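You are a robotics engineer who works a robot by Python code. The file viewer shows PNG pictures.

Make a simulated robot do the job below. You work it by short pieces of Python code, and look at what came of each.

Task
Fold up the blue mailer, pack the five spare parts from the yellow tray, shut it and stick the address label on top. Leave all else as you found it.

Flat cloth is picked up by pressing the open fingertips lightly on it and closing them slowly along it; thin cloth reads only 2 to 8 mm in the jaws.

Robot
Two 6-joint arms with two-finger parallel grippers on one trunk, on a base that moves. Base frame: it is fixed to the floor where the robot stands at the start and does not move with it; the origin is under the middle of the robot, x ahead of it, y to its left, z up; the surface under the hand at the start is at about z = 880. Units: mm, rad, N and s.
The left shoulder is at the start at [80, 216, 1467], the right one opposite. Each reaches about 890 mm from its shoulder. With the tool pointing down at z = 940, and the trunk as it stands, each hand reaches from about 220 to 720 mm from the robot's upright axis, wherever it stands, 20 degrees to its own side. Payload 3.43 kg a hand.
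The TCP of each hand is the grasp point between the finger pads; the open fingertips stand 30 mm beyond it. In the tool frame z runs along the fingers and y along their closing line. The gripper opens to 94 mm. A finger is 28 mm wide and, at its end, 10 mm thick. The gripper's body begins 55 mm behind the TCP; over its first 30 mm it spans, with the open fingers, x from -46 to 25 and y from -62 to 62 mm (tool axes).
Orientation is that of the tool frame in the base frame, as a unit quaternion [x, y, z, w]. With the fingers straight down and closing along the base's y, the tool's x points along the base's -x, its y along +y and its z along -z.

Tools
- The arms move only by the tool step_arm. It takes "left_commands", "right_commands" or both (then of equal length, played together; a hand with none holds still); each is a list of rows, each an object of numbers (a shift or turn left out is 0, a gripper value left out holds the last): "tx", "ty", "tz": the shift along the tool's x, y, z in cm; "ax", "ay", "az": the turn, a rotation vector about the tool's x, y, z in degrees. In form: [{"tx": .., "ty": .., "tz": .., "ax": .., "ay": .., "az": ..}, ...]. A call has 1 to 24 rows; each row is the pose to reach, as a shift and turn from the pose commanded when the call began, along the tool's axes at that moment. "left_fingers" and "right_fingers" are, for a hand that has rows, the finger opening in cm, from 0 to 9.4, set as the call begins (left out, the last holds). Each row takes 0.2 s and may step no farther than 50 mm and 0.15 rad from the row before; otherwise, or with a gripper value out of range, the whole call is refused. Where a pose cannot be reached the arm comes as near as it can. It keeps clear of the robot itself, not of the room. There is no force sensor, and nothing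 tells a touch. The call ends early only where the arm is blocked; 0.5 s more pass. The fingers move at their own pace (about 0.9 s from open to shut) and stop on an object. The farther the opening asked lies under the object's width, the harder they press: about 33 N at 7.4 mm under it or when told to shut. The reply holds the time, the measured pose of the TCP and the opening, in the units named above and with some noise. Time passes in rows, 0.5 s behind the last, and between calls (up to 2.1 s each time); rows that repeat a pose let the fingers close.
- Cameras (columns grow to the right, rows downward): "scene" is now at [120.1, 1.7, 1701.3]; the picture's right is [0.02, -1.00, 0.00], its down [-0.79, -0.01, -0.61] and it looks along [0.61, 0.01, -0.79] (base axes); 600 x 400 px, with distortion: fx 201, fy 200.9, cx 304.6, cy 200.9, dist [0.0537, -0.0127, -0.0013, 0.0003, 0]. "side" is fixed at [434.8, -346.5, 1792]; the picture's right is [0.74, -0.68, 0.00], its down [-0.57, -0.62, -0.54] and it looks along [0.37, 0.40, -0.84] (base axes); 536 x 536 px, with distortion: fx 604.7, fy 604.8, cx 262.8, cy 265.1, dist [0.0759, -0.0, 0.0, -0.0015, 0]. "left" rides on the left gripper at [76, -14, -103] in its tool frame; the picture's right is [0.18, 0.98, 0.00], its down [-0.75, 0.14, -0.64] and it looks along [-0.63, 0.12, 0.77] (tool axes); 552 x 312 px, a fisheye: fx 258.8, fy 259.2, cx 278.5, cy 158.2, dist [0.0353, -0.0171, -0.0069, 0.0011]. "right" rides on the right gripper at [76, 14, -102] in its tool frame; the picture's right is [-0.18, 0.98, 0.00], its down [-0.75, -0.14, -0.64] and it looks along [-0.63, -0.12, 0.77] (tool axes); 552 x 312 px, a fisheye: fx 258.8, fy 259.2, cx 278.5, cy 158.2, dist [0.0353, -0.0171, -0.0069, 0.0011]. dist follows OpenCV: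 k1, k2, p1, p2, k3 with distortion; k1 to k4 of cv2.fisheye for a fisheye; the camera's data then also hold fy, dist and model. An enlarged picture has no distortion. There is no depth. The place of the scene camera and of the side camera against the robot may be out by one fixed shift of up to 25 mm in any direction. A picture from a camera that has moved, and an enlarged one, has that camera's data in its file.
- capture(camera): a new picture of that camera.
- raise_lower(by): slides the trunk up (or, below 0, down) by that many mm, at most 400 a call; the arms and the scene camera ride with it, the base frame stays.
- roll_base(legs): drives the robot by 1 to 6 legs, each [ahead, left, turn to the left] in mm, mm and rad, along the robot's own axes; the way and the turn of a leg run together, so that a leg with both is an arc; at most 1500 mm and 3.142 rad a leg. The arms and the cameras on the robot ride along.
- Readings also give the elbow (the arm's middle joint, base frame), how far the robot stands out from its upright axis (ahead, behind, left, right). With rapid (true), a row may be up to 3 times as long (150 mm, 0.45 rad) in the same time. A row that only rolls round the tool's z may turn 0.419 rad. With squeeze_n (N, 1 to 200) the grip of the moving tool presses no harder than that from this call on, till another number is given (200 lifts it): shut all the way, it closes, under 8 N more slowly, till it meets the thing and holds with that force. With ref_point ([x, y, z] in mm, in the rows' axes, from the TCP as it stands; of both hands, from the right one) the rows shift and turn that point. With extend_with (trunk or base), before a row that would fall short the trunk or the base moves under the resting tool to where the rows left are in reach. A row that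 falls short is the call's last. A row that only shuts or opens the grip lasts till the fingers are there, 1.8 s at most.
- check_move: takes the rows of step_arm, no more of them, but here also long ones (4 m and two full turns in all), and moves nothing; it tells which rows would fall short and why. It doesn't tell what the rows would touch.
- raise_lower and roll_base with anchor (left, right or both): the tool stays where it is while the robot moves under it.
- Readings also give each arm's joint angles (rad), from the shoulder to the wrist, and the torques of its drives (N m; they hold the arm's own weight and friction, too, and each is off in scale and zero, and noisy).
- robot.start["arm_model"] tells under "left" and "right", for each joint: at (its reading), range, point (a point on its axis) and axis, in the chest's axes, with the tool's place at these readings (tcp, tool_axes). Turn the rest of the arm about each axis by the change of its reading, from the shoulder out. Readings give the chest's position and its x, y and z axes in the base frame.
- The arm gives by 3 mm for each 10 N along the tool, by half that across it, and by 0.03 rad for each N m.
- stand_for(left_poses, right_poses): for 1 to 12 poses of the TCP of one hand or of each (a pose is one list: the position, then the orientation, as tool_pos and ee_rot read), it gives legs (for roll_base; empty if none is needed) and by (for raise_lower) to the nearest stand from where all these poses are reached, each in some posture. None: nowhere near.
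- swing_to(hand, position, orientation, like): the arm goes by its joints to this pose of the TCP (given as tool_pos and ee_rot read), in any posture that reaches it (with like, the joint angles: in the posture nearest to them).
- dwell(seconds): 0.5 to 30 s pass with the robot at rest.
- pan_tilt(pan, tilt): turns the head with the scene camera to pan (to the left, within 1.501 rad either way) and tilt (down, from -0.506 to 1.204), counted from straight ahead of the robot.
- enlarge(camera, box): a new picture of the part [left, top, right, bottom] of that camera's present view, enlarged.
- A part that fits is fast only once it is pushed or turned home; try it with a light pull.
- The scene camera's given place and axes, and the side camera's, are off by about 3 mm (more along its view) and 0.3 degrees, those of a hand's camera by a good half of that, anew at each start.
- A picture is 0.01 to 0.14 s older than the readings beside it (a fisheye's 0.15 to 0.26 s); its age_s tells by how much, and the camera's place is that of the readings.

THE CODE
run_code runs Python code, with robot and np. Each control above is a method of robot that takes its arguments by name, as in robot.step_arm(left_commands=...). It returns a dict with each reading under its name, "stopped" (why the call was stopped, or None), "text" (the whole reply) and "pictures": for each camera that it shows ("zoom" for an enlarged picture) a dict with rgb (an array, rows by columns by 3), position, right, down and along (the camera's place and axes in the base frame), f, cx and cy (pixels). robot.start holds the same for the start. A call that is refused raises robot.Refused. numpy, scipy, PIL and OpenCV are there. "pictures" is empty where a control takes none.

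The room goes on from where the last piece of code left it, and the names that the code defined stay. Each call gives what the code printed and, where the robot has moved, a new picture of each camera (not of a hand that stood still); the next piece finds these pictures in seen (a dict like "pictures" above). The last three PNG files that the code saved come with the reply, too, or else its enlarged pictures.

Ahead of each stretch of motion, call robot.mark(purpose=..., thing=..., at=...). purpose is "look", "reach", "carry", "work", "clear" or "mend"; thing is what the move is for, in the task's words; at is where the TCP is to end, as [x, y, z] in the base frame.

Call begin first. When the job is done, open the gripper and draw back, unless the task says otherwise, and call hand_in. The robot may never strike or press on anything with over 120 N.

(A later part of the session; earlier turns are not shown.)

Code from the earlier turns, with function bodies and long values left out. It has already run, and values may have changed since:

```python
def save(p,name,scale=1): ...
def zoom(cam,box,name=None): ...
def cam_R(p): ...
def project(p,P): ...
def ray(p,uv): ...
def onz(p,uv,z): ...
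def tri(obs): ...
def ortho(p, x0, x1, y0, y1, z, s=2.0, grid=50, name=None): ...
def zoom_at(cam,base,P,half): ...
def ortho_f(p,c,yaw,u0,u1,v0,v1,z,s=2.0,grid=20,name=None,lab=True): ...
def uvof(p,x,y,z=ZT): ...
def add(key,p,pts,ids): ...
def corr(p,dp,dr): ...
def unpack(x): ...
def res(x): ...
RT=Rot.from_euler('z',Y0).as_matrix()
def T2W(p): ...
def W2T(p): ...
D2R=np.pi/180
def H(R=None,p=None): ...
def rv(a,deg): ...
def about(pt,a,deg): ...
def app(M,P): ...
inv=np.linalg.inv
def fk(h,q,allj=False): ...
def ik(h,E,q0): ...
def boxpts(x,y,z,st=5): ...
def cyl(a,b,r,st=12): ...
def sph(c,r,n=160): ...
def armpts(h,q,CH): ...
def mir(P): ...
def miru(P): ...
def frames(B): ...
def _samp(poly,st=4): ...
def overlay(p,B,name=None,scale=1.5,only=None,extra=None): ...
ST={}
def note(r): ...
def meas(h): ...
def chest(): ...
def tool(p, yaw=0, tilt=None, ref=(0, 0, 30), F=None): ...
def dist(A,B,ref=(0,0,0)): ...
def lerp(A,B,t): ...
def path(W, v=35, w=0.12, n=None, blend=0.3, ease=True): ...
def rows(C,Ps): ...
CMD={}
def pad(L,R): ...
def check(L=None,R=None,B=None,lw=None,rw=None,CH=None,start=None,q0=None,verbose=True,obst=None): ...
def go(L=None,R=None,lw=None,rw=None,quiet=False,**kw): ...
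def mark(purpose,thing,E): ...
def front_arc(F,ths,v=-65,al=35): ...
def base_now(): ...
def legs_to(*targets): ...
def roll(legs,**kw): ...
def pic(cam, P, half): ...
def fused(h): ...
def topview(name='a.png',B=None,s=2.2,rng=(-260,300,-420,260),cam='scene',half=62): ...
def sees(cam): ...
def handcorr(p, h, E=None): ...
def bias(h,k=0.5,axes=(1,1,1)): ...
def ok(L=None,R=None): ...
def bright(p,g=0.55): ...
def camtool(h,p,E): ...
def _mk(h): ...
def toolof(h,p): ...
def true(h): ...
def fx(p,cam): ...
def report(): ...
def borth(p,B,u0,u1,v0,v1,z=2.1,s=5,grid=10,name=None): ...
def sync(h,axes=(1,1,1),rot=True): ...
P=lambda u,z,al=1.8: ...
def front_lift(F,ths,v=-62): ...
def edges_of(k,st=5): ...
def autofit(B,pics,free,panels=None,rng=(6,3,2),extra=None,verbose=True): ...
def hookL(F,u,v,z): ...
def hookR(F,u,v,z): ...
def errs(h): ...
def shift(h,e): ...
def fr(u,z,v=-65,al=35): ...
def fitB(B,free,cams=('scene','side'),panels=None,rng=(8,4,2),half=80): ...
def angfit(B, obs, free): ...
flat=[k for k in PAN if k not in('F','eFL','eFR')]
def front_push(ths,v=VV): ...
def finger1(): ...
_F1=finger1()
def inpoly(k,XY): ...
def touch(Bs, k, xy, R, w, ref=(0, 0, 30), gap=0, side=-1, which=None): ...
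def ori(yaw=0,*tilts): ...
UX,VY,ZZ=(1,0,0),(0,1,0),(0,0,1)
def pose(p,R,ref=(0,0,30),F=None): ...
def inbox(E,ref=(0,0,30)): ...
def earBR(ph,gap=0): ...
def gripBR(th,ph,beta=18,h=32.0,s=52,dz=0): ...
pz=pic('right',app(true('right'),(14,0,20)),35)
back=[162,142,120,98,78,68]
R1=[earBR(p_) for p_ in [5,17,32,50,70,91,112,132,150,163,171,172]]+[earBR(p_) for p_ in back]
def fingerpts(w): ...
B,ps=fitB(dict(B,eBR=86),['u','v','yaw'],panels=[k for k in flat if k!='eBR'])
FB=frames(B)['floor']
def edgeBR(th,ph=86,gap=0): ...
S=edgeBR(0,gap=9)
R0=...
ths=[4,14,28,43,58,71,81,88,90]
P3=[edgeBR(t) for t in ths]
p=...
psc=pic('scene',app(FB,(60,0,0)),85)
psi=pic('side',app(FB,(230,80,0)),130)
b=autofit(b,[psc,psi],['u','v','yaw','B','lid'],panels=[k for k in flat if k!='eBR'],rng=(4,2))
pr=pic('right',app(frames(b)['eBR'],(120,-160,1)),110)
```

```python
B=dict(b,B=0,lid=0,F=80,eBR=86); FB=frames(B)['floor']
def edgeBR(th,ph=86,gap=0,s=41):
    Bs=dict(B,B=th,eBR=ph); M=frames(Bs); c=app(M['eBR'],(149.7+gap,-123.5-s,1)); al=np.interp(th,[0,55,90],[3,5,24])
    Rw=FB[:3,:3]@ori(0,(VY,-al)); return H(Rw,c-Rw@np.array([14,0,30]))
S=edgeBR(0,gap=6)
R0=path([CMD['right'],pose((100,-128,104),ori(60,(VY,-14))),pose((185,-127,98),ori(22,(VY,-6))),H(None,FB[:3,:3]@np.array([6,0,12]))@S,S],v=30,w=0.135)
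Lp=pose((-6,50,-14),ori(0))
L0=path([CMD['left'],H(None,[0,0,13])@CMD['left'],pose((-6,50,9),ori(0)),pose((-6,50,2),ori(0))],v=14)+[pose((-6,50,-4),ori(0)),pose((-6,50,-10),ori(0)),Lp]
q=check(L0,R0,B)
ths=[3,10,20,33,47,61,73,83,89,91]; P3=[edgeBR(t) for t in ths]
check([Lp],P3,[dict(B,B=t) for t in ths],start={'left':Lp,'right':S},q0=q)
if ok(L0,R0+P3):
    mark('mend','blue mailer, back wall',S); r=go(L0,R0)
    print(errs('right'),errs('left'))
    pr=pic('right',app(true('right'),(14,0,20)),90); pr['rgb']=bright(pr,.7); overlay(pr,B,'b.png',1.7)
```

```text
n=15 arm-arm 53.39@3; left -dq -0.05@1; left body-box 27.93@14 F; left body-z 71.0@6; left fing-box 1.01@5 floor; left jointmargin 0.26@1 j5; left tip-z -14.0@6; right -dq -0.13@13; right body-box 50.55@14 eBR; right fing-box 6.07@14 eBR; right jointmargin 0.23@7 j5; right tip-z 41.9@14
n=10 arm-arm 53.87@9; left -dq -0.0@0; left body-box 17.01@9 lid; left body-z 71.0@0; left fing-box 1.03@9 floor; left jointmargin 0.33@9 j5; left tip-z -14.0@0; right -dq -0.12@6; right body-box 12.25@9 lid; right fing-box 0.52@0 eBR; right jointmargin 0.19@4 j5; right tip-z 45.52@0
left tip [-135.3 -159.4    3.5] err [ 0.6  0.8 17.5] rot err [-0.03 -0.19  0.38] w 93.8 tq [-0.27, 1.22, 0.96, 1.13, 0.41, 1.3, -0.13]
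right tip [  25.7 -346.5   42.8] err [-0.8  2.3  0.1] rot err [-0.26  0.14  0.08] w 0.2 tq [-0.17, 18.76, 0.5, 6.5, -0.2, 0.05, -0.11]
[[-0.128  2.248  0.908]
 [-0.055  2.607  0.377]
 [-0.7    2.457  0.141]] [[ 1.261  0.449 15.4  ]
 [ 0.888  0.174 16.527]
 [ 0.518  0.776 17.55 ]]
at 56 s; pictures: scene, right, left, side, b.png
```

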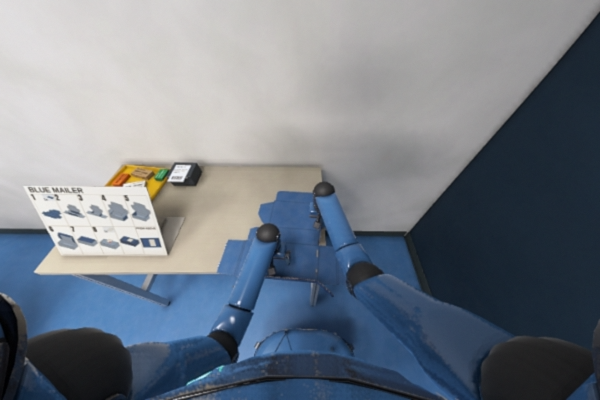

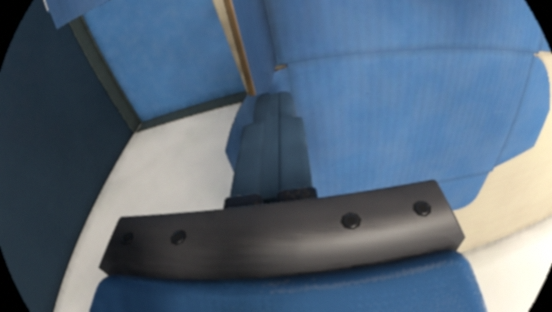

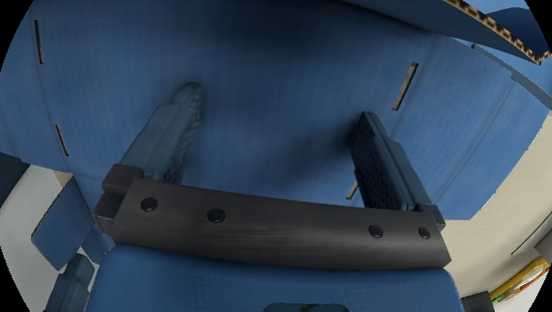

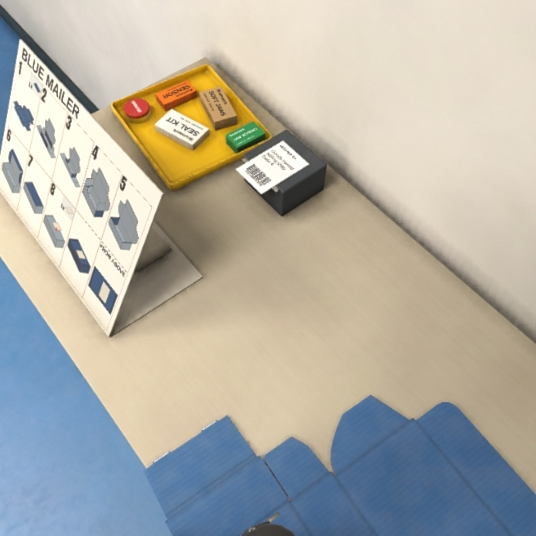

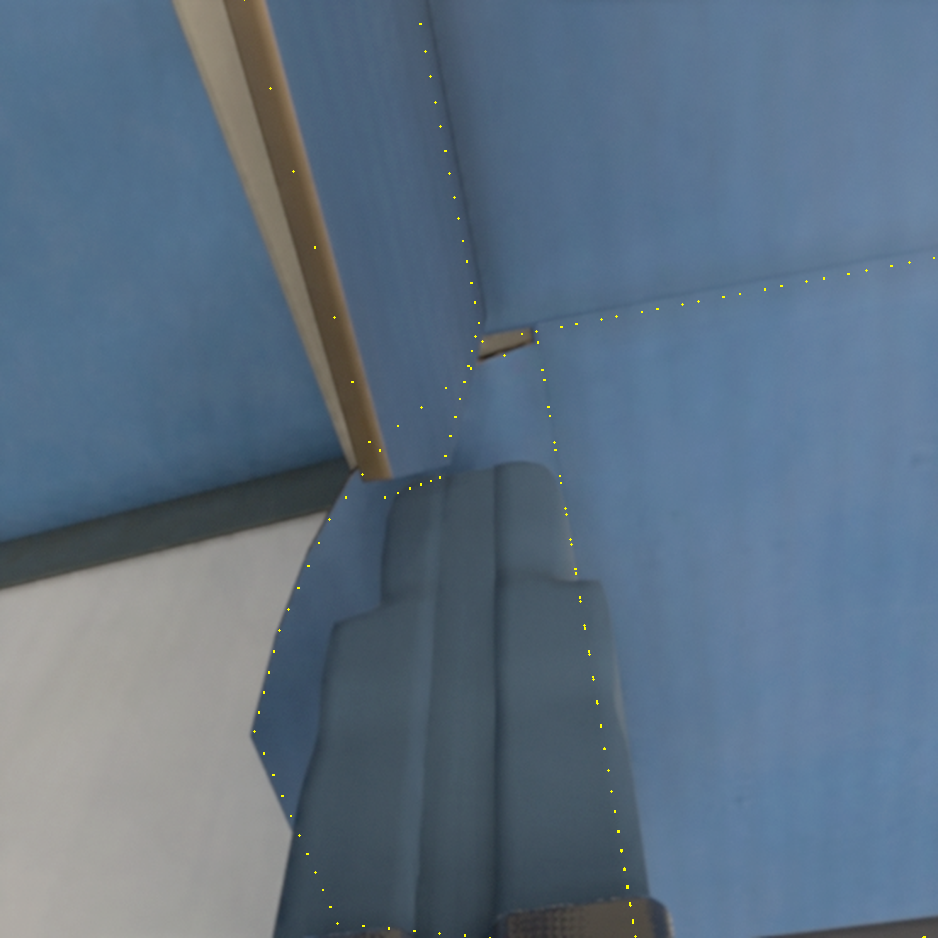

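```python
shift('right',(-0.3,2.4,0.5))
Lp=pose((-6,50,-19),ori(0))
R1=[edgeBR(0,gap=3),edgeBR(0,gap=-0.5,s=40)]+[edgeBR(t,s=39) for t in(5,13,23,32,35)]
mark('work','blue mailer, back wall',R1[-1]); r=go([Lp],R1)
psc=pic('scene',app(FB,(60,0,0)),85); psi=pic('side',app(FB,(230,80,0)),130)
b=autofit(B,[psc,psi],['u','v','yaw'],panels=['iL','oL','oR','iR'],rng=(10,4,2)); overlay(psc,dict(b,B=32),'a.png',2);
```

```text
left tip [-135.3 -159.4    3.5] err [ 0.6  0.7 22.5] rot err [-0.03 -0.22  0.36] w 93.8 tq [-1.11, -1.23, 0.47, -2.03, 0.63, 1.91, -0.22]
right tip [ -10.9 -347.3   78.3] err [ 3.6 -1.6  4.1] rot err [ 0.05 -1.07 -0.17] w 0.2 tq [-2.45, 9.82, -0.35, 3.25, 0.48, -1.76, -0.01]
{'u': (-133.82, 0.4), 'v': (-209.77, 0.3), 'yaw': (-4.18, 0.1)} n 53 med 0.36
at 58 s; pictures: scene, right, side, a.png
```

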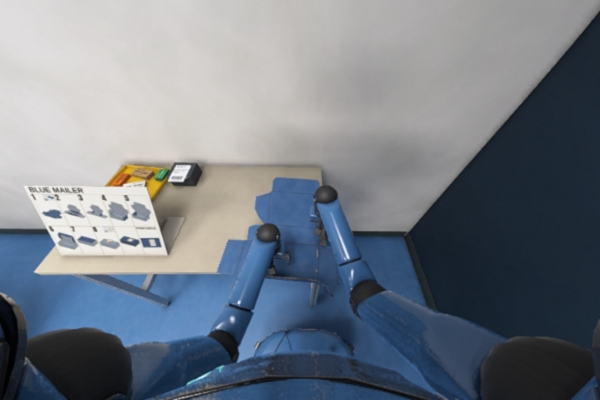

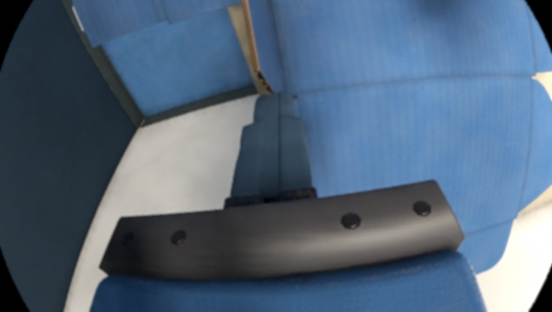

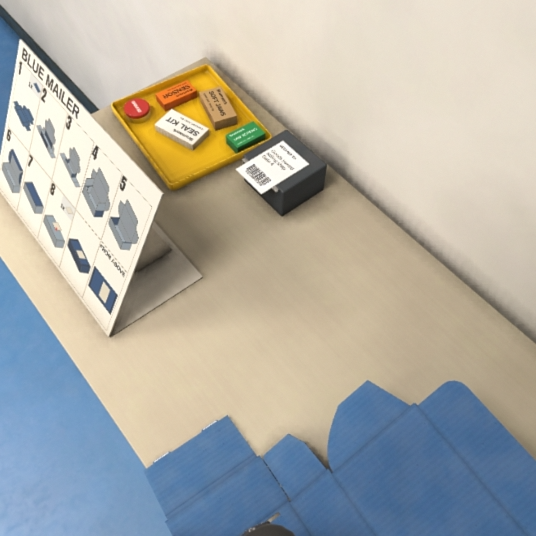

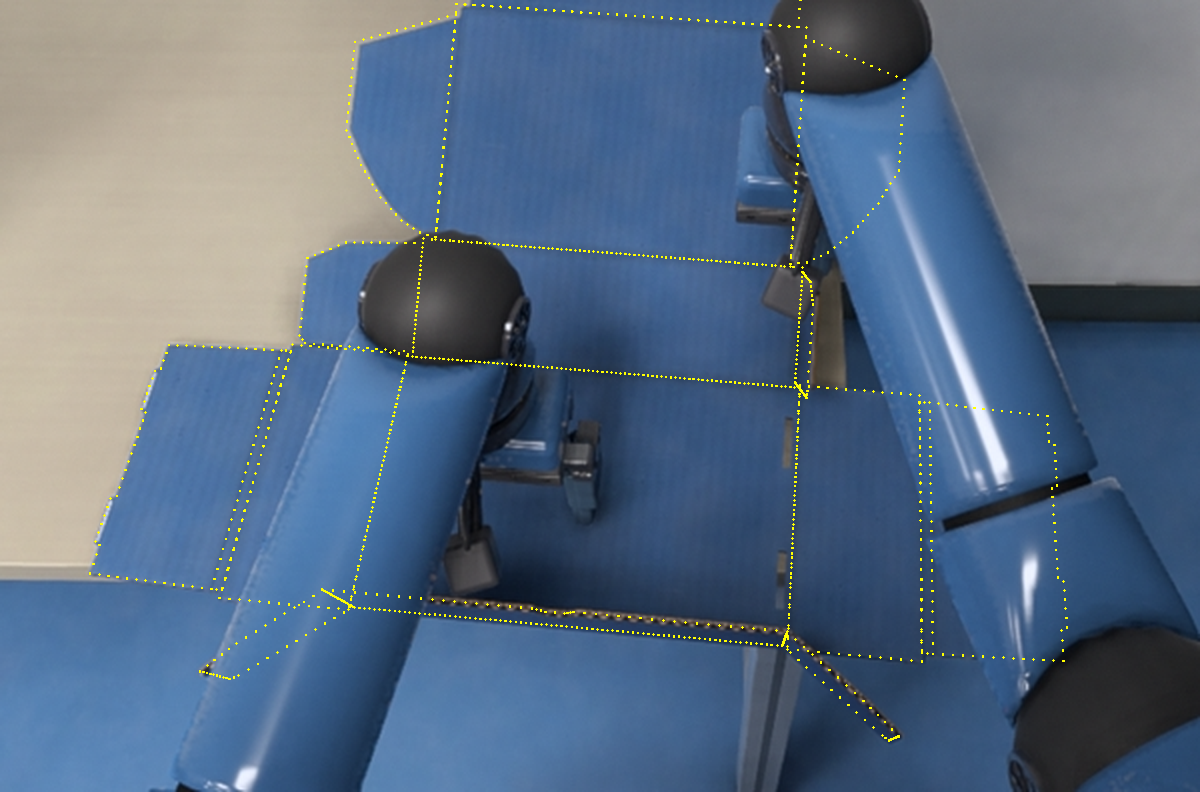

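```python
R1=[edgeBR(t,s=40,gap=g) for t,g in((40,-2),(51,-3),(63,-3),(74,-3),(83,-3),(89,-3),(91,-3))]
check(None,R1,[dict(B,B=t) for t in(40,51,63,74,83,89,91)])
mark('work','blue mailer, back wall',R1[-1]); r=go(None,R1)
psc=pic('scene',app(FB,(40,0,60)),85); psi=pic('side',app(FB,(100,80,100)),170)
b=autofit(B,[psc,psi],['u','v','yaw'],panels=['iL','oL','oR','iR'],rng=(10,4,2)); b=autofit(dict(b,B=86),[psc,psi],['B','lid'],panels=['lid','wL','wR','flap','eBL'],rng=(25,12,5,2)); overlay(psc,b,'a.png',2); overlay(psi,b,'b.png',1.5);
```

```text
n=7 arm-arm 54.32@6; left -dq -0.07@0; left body-box 17.1@6 lid; left body-z 66.0@0; left fing-box 0.34@6 floor; left jointmargin 0.35@6 j5; left tip-z -19.0@0; right -dq -0.12@2; right body-box 11.26@6 lid; right fing-box 0.05@3 eBR; right jointmargin 0.2@1 j5; right tip-z 67.49@6
left tip [-134.2 -160.2    2.6] err [ 1.6 -0.1 21.6] rot err [ 0.01 -0.38  0.31] w 93.8 tq [-0.92, -1.42, 0.72, -1.58, 0.65, 1.37, -0.2]
right tip [ -92.9 -342.    77.9] err [-1.2 -1.8  4.7] rot err [ 0.1  -0.46 -0.04] w 0.2 tq [-0.53, 6.3, 0.22, 4.45, -0.16, -0.01, 0.01]
{'u': (-137.15, 0.6), 'v': (-211.58, 0.3), 'yaw': (-5.07, 0.1)} n 83 med 0.75
{'B': (88.44, 0.2), 'lid': (-1.34, 0.3)} n 182 med 0.47
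at 60 s; pictures: scene, right, side, a.png, b.png
```

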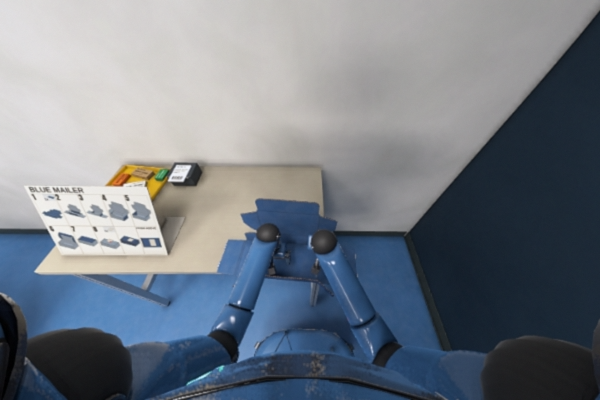

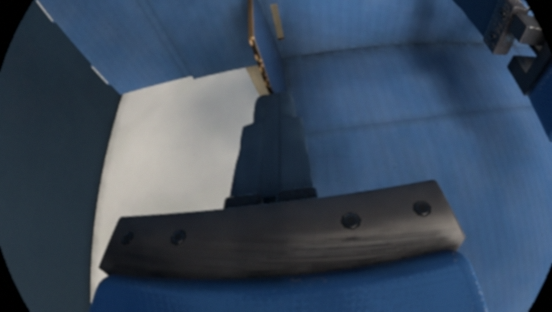

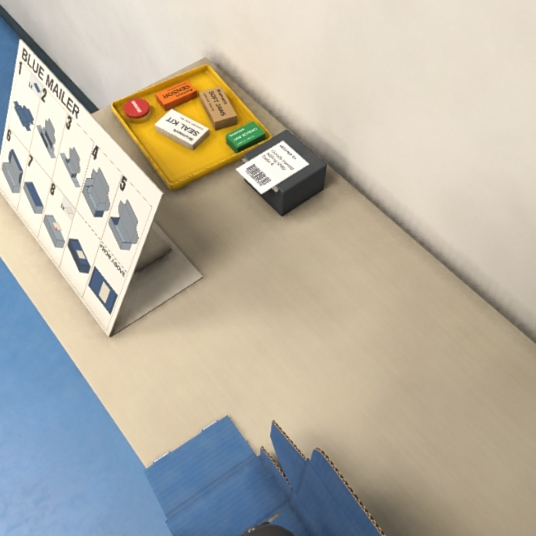

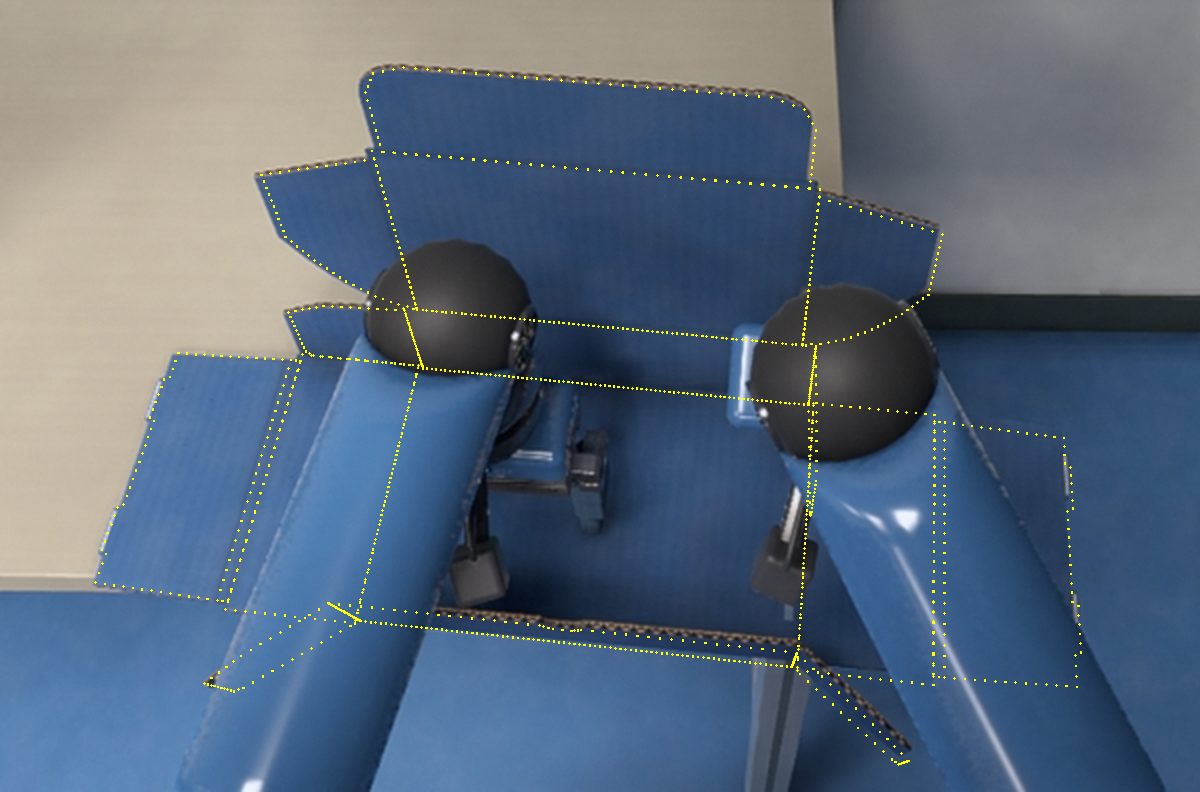

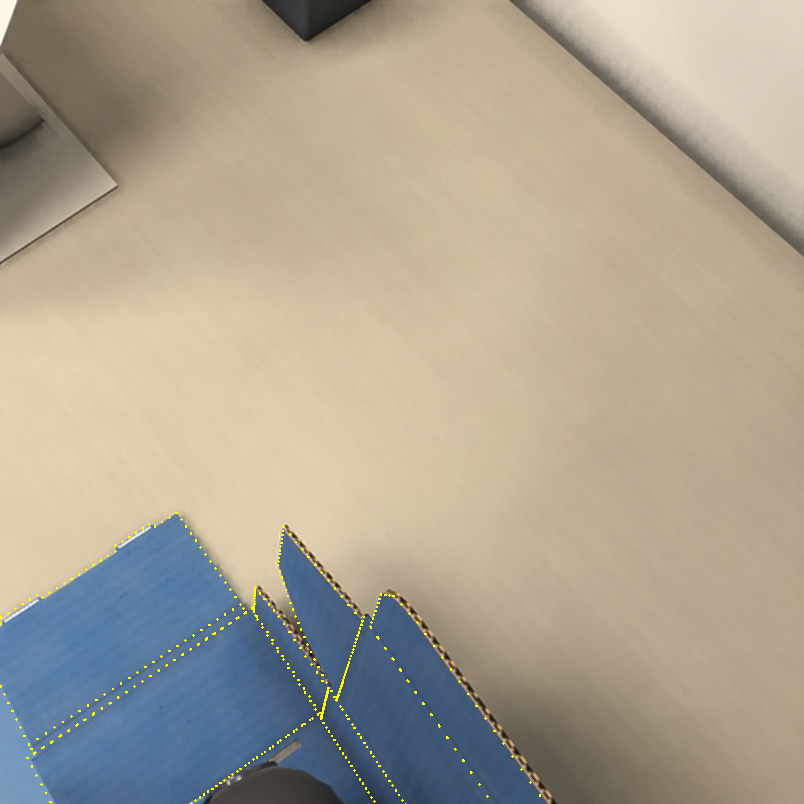

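```python
B=dict(b,lid=0,F=81); FB=frames(B)['floor']
R1=[edgeBR(t,s=41,gap=g) for t,g in((85,-2),(74,-1),(61,0),(48,2),(38,6),(35,12))]
check(None,R1,[dict(B,B=t) for t in(85,74,61,48,40,40)])
mark('reach','blue mailer, back right ear',R1[-1]); r=go(None,R1)
psc=pic('scene',app(FB,(60,0,40)),85); psi=pic('side',app(FB,(160,80,100)),170)
b=autofit(B,[psc,psi],['u','v','yaw'],panels=['iL','oL','oR','iR'],rng=(6,4,2)); b=autofit(dict(b,B=40),[psc,psi],['B','lid'],panels=['lid','wL','wR','flap','eBL'],rng=(30,12,5,2)); overlay(psc,b,'a.png',2)
pr=pic('right',app(frames(b)['eBR'],(125,-170,1)),100); pr['rgb']=bright(pr,.7); overlay(pr,b,'b.png',1.7);
```

```text
n=6 arm-arm 58.03@0; left -dq -0.07@0; left body-box 23.27@0 F; left body-z 66.0@0; left fing-box 0.82@5 floor; left jointmargin 0.35@5 j5; left tip-z -19.0@0; right -dq -0.13@2; right body-box 20.14@0 lid; right fing-box 0.34@1 eBR; right jointmargin 0.19@3 j5; right tip-z 72.51@0
left tip [-134.2 -160.2    2.6] err [ 1.7 -0.1 21.6] rot err [ 0.01 -0.3   0.31] w 93.8 tq [-0.93, -2.08, 0.74, -2.09, 0.59, 1.75, -0.17]
right tip [ -11.8 -351.2   83.3] err [-0.3 -1.6  0.6] rot err [ 0.01 -0.29  0.24] w 0.2 tq [0.23, 16.94, -0.23, 5.61, -0.25, 0.13, -0.07]
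{'u': (-136.58, 0.6), 'v': (-210.56, 0.3), 'yaw': (-4.97, 0.2)} n 70 med 0.59
{'B': (28.08, 1.1), 'lid': (6.69, 1.9)} n 140 med 0.96
at 62 s; pictures: scene, right, side, a.png, b.png
```

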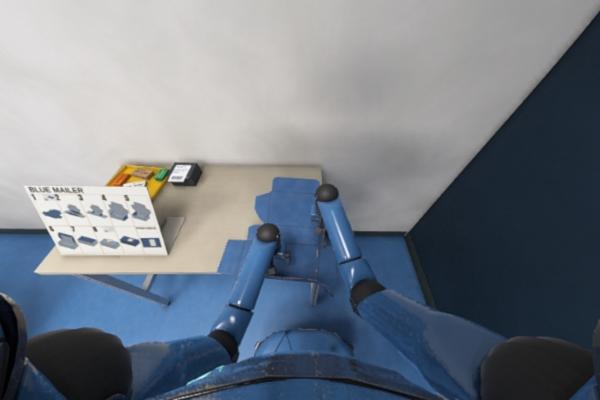

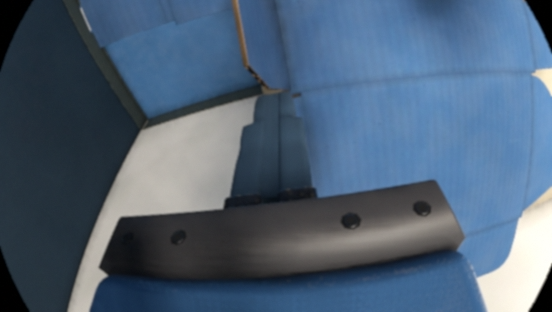

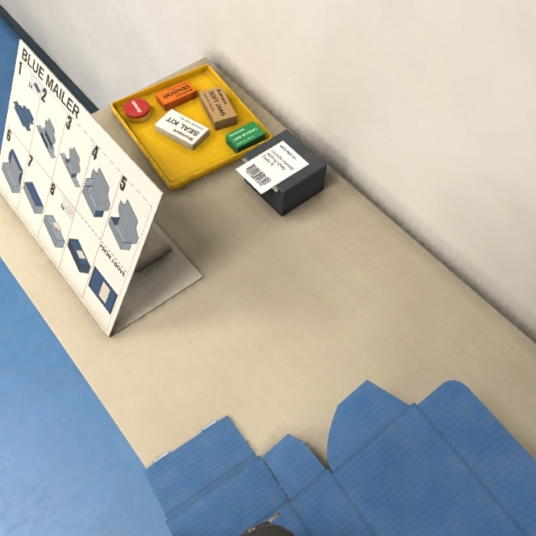

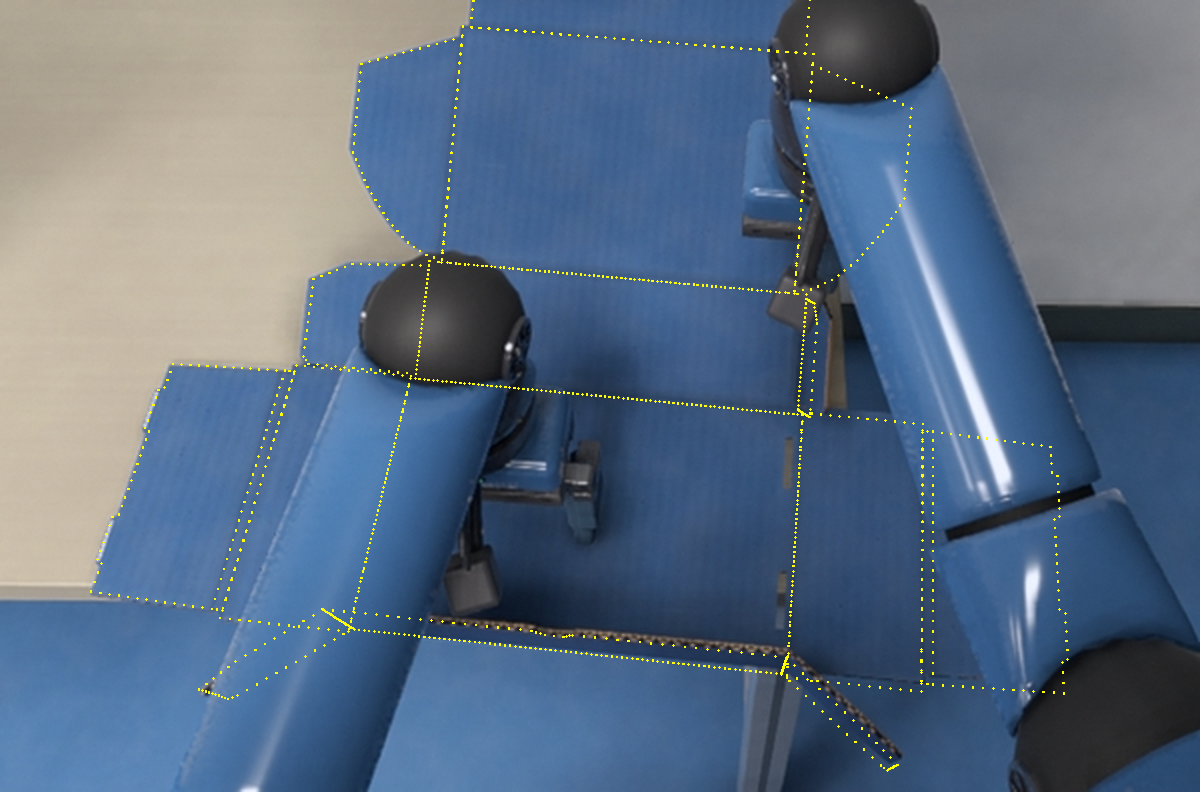

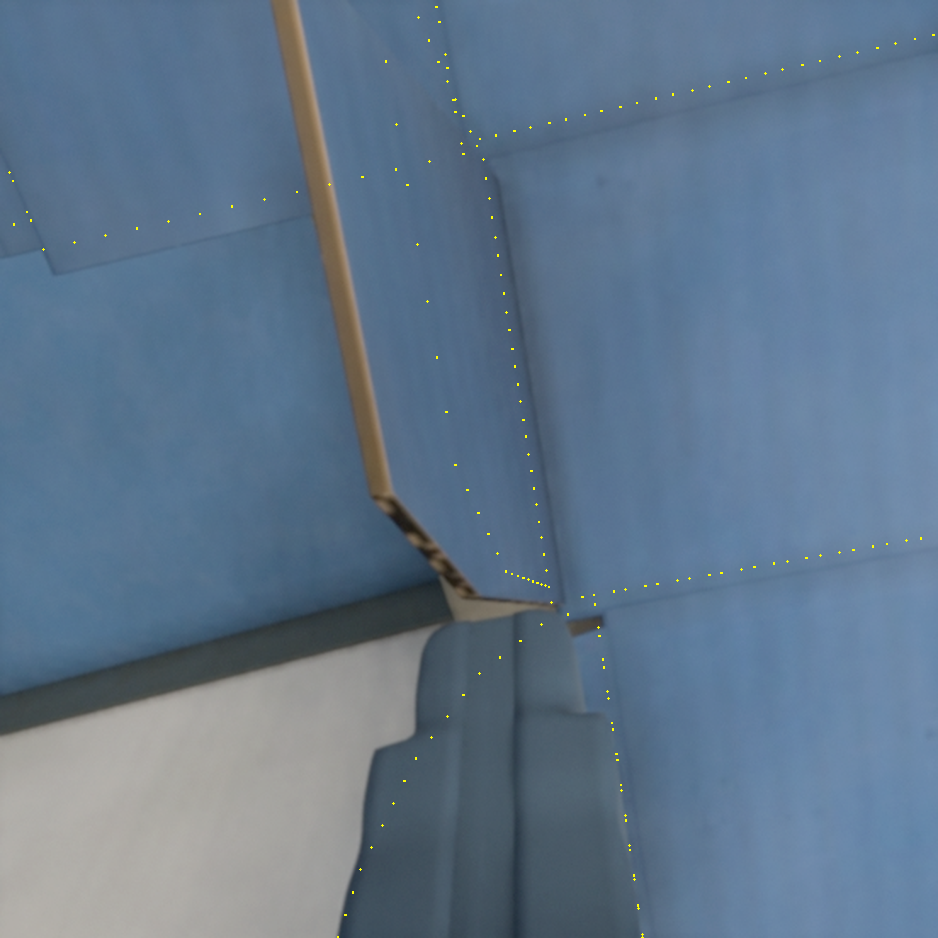

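```python
px=lambda x,y,s: ((x+.5)/s-.5,(y+.5)/s-.5)
obs=[(pr,px(381,495,1.7),'eBR',(137,-198.5)),(pr,px(470,597,1.7),'eBR',(149,-174)),(pr,px(558,607,1.7),'eBR',(152.5,-123.5)),(pr,px(603,612,1.7),'B',(155.3,-115.5)),(pr,px(493,158,1.7),'floor',(79.5,-123.5)),(pr,px(53,274,1.7),'oR',(81,-202.7))]
b2=angfit(dict(b,B=31,lid=0,eBR=78),obs,['u','v','B','eBR'])
pl=pic('left',app(FB,(-42,60,2)),200); save(borth(pl,b,-100,90,-140,140,s=4),'a.png')
print(errs('right'))
B=dict(b2); FB=frames(B)['floor']
for du,dz in[(0,0),(0,20),(25,40)]:
    c=H(None,RT@np.array([du,0,dz]))@chest()
    for beta in(22,26,30,34):
        qq=np.array([-0.3,0.6,0,1.0,0,-1.8,0.3]); out=[]
        for a in [(B['B'],78),(38,82),(46,86),(56,90)]:
            qq,e,m=ik('right',inv(c)@gripBR(*a,beta=beta),qq); out.append((round(float(e),0),round(float(m[2]),2),round(float(m[4]),2)))
        print(du,dz,beta,out)
```

```text
{'u': -132.9, 'v': -209.9, 'B': 29.2, 'eBR': 78.1} res [ 0.2  0.2 -0.3 -0.3 -0.2 -0.7 -0.3 -0.1 -0.5  0.9  1.1 -0.5]
[[-0.859 -0.546 -0.811]
 [-0.238 -0.341  0.078]
 [-0.465 -1.594  0.58 ]]
0 0 22 [(0.0, 0.59, 0.05), (0.0, 0.96, 0.01), (0.0, 1.17, 0.04), (0.0, 1.16, 0.11)]
0 0 26 [(0.0, 0.76, 0.03), (0.0, 1.06, 0.03), (0.0, 1.25, 0.07), (0.0, 1.1, 0.15)]
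0 0 30 [(0.0, 0.89, 0.04), (0.0, 1.15, 0.05), (0.0, 1.21, 0.1), (0.0, 1.05, 0.2)]
0 0 34 [(0.0, 1.0, 0.05), (0.0, 1.23, 0.08), (0.0, 1.14, 0.14), (0.0, 1.0, 0.25)]
0 20 22 [(0.0, 0.36, 0.19), (0.0, 0.87, 0.09), (0.0, 1.1, 0.1), (0.0, 1.23, 0.18)]
0 20 26 [(0.0, 0.63, 0.13), (0.0, 0.98, 0.1), (0.0, 1.18, 0.13), (0.0, 1.16, 0.21)]
0 20 30 [(0.0, 0.79, 0.11), (0.0, 1.08, 0.12), (0.0, 1.26, 0.16), (0.0, 1.11, 0.26)]
0 20 34 [(0.0, 0.92, 0.12), (0.0, 1.17, 0.15), (0.0, 1.2, 0.2), (0.0, 1.05, 0.31)]
25 40 22 [(0.0, 0.54, 0.15), (0.0, 0.93, 0.1), (0.0, 1.14, 0.13), (0.0, 1.19, 0.21)]
25 40 26 [(0.0, 0.73, 0.12), (0.0, 1.04, 0.12), (0.0, 1.22, 0.16), (0.0, 1.13, 0.25)]
25 40 30 [(0.0, 0.87, 0.12), (0.0, 1.13, 0.14), (0.0, 1.23, 0.2), (0.0, 1.08, 0.3)]
25 40 34 [(0.0, 0.98, 0.14), (0.0, 1.21, 0.18), (0.0, 1.17, 0.24), (0.0, 1.03, 0.35)]
at 62 s; pictures: a.png
```

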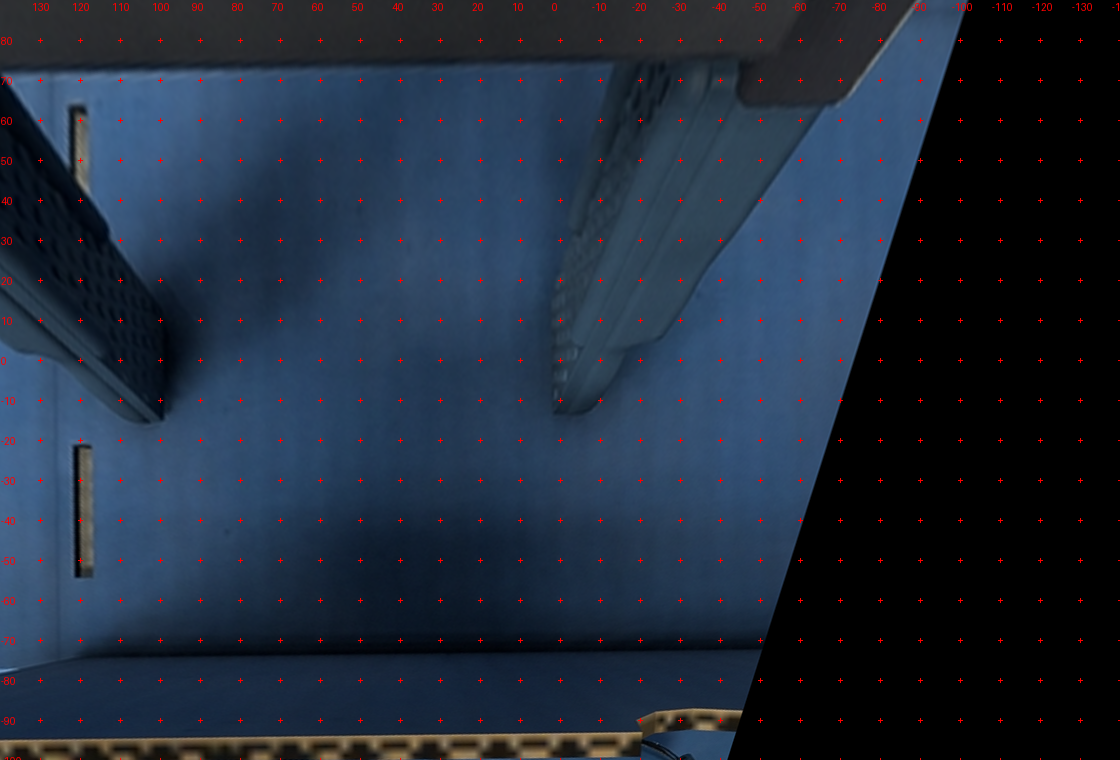

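```python
shift('right',(-0.5,-0.8,0))
BETA,HH,SS=25,35.5,53
def gripBR(th,ph,beta=BETA,h=HH,s=SS,dz=0,B_=None):
    M=frames(dict(B_ or B,B=th,eBR=ph))['eBR']; b=beta*D2R
    z=np.array([-np.cos(b),np.sin(b),0]); y=np.array([0,0,1.]); R=np.c_[np.cross(y,z),y,z]
    return M@H(R,np.array([79.5+h,-123.5-s,1])+dz*z)
th0,ph0=B['B'],B['eBR']
G=gripBR(th0,ph0)
W=[CMD['right'],gripBR(th0,ph0,beta=54,h=104,s=66),gripBR(th0,ph0,beta=44,h=66,s=62),gripBR(th0,ph0,beta=32,h=45,s=56),G]
R1=[lerp(W[0],W[1],0.2),lerp(W[0],W[1],0.5)]+path([lerp(W[0],W[1],0.5)]+W[1:],v=18,w=0.09)
check(None,R1,B,rw=30)
seq=[(th0+3,79),(39,83),(47,87),(55,91),(62,95),(69,99),(76,102),(83,105),(88,107),(90.5,108)]; P4=[gripBR(*a) for a in seq]
check(None,P4,[dict(B,B=a,eBR=b_) for a,b_ in seq],rw=2,start={'left':CMD['left'],'right':G})
print(inbox(P4[-1],(14,0,30)))
print(ok(None,R1+P4))
```

```text
n=11 arm-arm 88.29@10; left -dq -0.07@0; left body-box 22.43@10 F; left body-z 66.0@0; left fing-box 0.08@0 floor; left jointmargin 0.35@10 j5; left tip-z -19.0@0; right -dq -0.14@9; right body-box 24.38@10 wR; right body-z 70.48@10; right fing-box 13.6@0 eBR; right jointmargin 0.03@9 j5; right tip-z 27.83@10
n=10 arm-arm 13.93@9; left -dq -0.07@0; left body-box 19.37@9 lid; left body-z 66.0@0; left fing-box 0.08@0 floor; left jointmargin 0.35@9 j5; left tip-z -19.0@0; right -dq -0.63@0; right STEP TOO BIG -1.04@3; right body-box 4.73@9 F; right body-z 74.79@9; right fing-box 0.26@0 eBR; right jointmargin 0.02@0 j5; right tip-z 2.94@9
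[  29.1 -107.1    3. ]
True
at 62 s; pictures: scene, side
```

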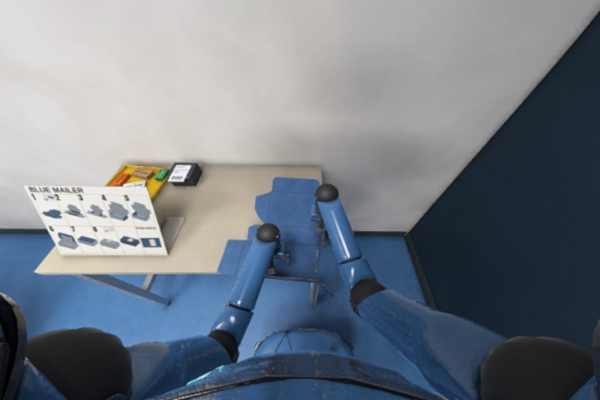

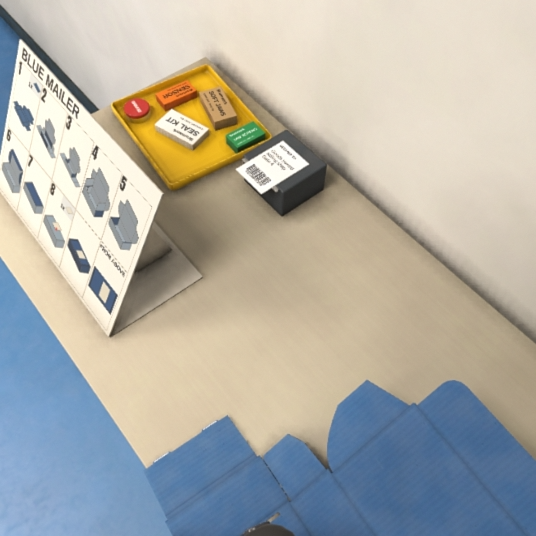

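```python
mark('reach','blue mailer, back right ear',G); r=go(None,R1,rw=30)
print(errs('right'))
pr=pic('right',app(true('right'),(0,0,0)),120); pr['rgb']=bright(pr,.7); overlay(pr,B,'b.png',1.7);
```

```text
left tip [-134.2 -160.3    2.5] err [ 1.7 -0.2 21.5] rot err [ 0.01 -0.32  0.31] w 93.8 tq [-0.5, -1.52, 0.47, -2.31, 0.72, 1.69, -0.22]
right tip [ -77.8 -346.1   39.8] err [-0.7  0.9  0.3] rot err [-0.12 -0.2   0.08] w 30.0 tq [-0.03, 19.53, 0.12, 5.62, 0.07, -0.75, 0.06]
[[ 0.933  0.201 -1.09 ]
 [ 1.166  0.09   0.369]
 [-0.765  1.014  0.341]]
at 65 s; pictures: scene, right, side, b.png
```

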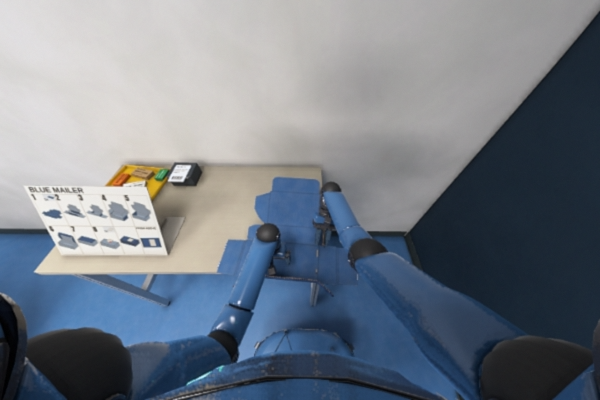

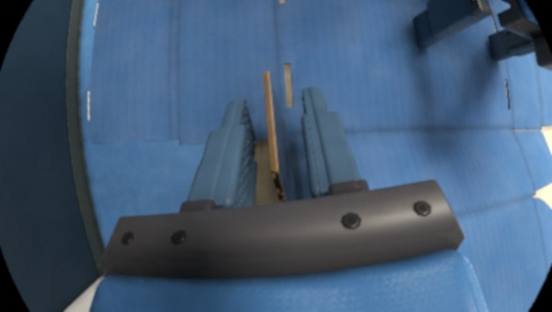

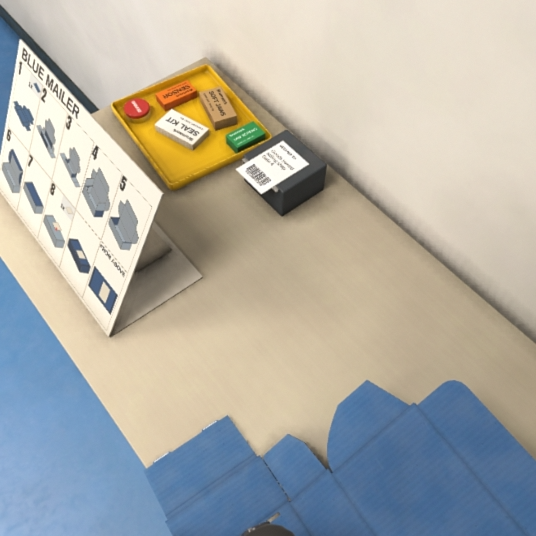

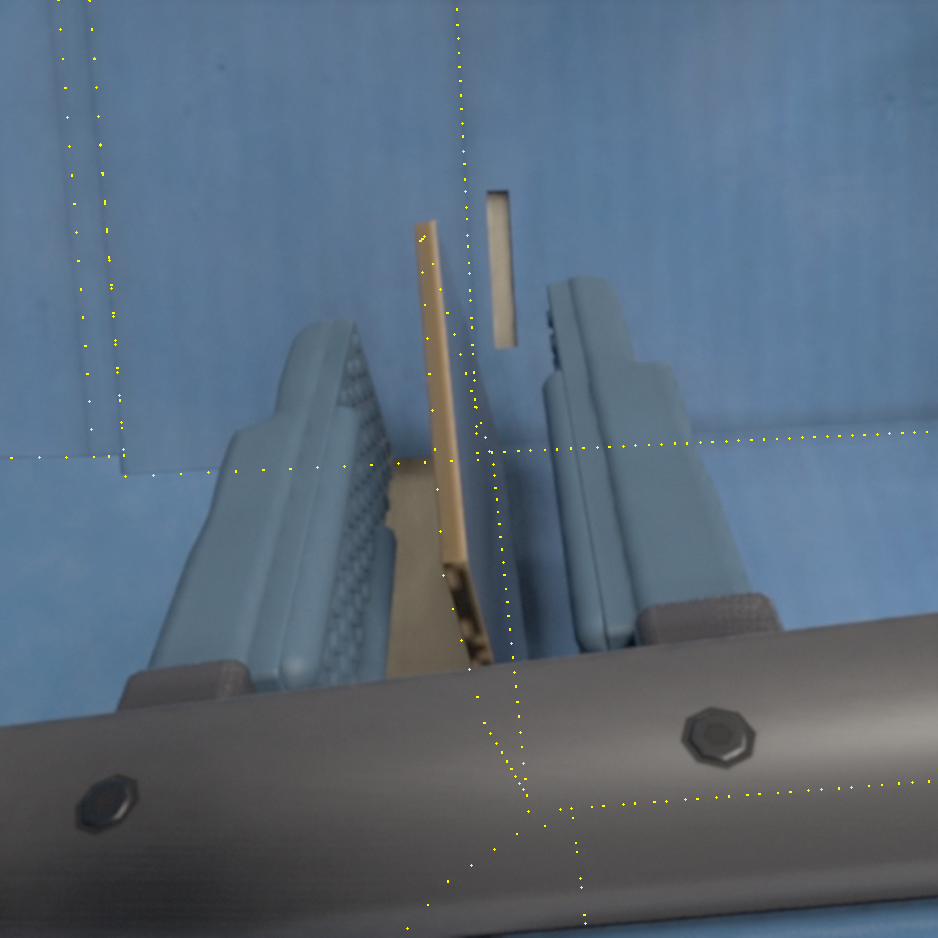

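```python
mark('work','blue mailer, back wall',P4[-1])
r=go(None,[G],rw=0); print('width',ST['right_grip_width'])
seq=[(th0+2.5,79),(38,82),(45,85),(52,88.5),(59,92),(66,95.5),(73,99),(79.5,102.5),(85,105.5),(89,107.5),(90.5,108)]; P4=[gripBR(*a) for a in seq]
down=lambda E,d: H(None,[0,0,-d])@E
P4+=[down(P4[-1],4)]
L1=[pose((-6,50,z),ori(0)) for z in(-16,-13,-10)]
check(L1,P4)
r=go(L1,P4)
print(errs('right'))
psc=pic('scene',app(FB,(40,0,60)),85); psi=pic('side',app(FB,(100,80,100)),170)
b=autofit(B,[psc,psi],['u','v','yaw'],panels=['iL','oL','oR','iR'],rng=(10,4,2)); b=autofit(dict(b,B=86,eBR=108),[psc,psi],['B','lid'],panels=['lid','wL','wR','flap','eBL'],rng=(25,12,5,2)); overlay(psc,b,'a.png',2)
pr=pic('right',app(true('right'),(0,0,10)),120); pr['rgb']=bright(pr,.7); overlay(pr,b,'b.png',1.7);
```

```text
left tip [-134.2 -160.3    2.6] err [ 1.7 -0.2 21.6] rot err [ 0.01 -0.31  0.3 ] w 93.8 tq [-0.44, -1.73, 0.58, -1.48, 0.41, 1.69, -0.22]
right tip [ -77.  -347.    40.6] err [0.1 0.  1.1] rot err [-0.15 -0.02  0.52] w 6.8 tq [0.56, 19.71, -0.31, 5.06, -0.17, -0.79, 0.04]
width 6.8
n=12 arm-arm 14.46@10; left -dq -0.06@0; left body-z 69.0@0; left jointmargin 0.32@11 j5; left tip-z -16.0@0; right -dq -0.21@1; right body-z 70.79@11; right jointmargin 0.02@1 j5; right tip-z -1.06@11
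left tip [-132.7 -159.     3.2] err [ 1.9  0.6 13.2] rot err [-0.05 -0.27  0.61] w 93.8 tq [0.61, 2.23, 0.95, 4.14, -0.14, -0.01, -0.58]
right tip [ -98.1 -323.1    8.4] err [3.5 1.  3.4] rot err [-0.07 -1.04 -0.06] w 6.7 tq [-0.11, 5.16, -0.13, 2.56, 0.1, -0.09, -0.03]
[[1.508 0.557 3.241]
 [3.078 0.805 3.685]
 [3.06  1.068 3.196]]
{'u': (-131.33, 0.3), 'v': (-212.36, 0.3), 'yaw': (-4.36, 0.1)} n 94 med 0.58
{'B': (70.15, 0.4), 'lid': (27.3, 0.5)} n 72 med 0.16
at 69 s; pictures: scene, right, side, a.png, b.png
```

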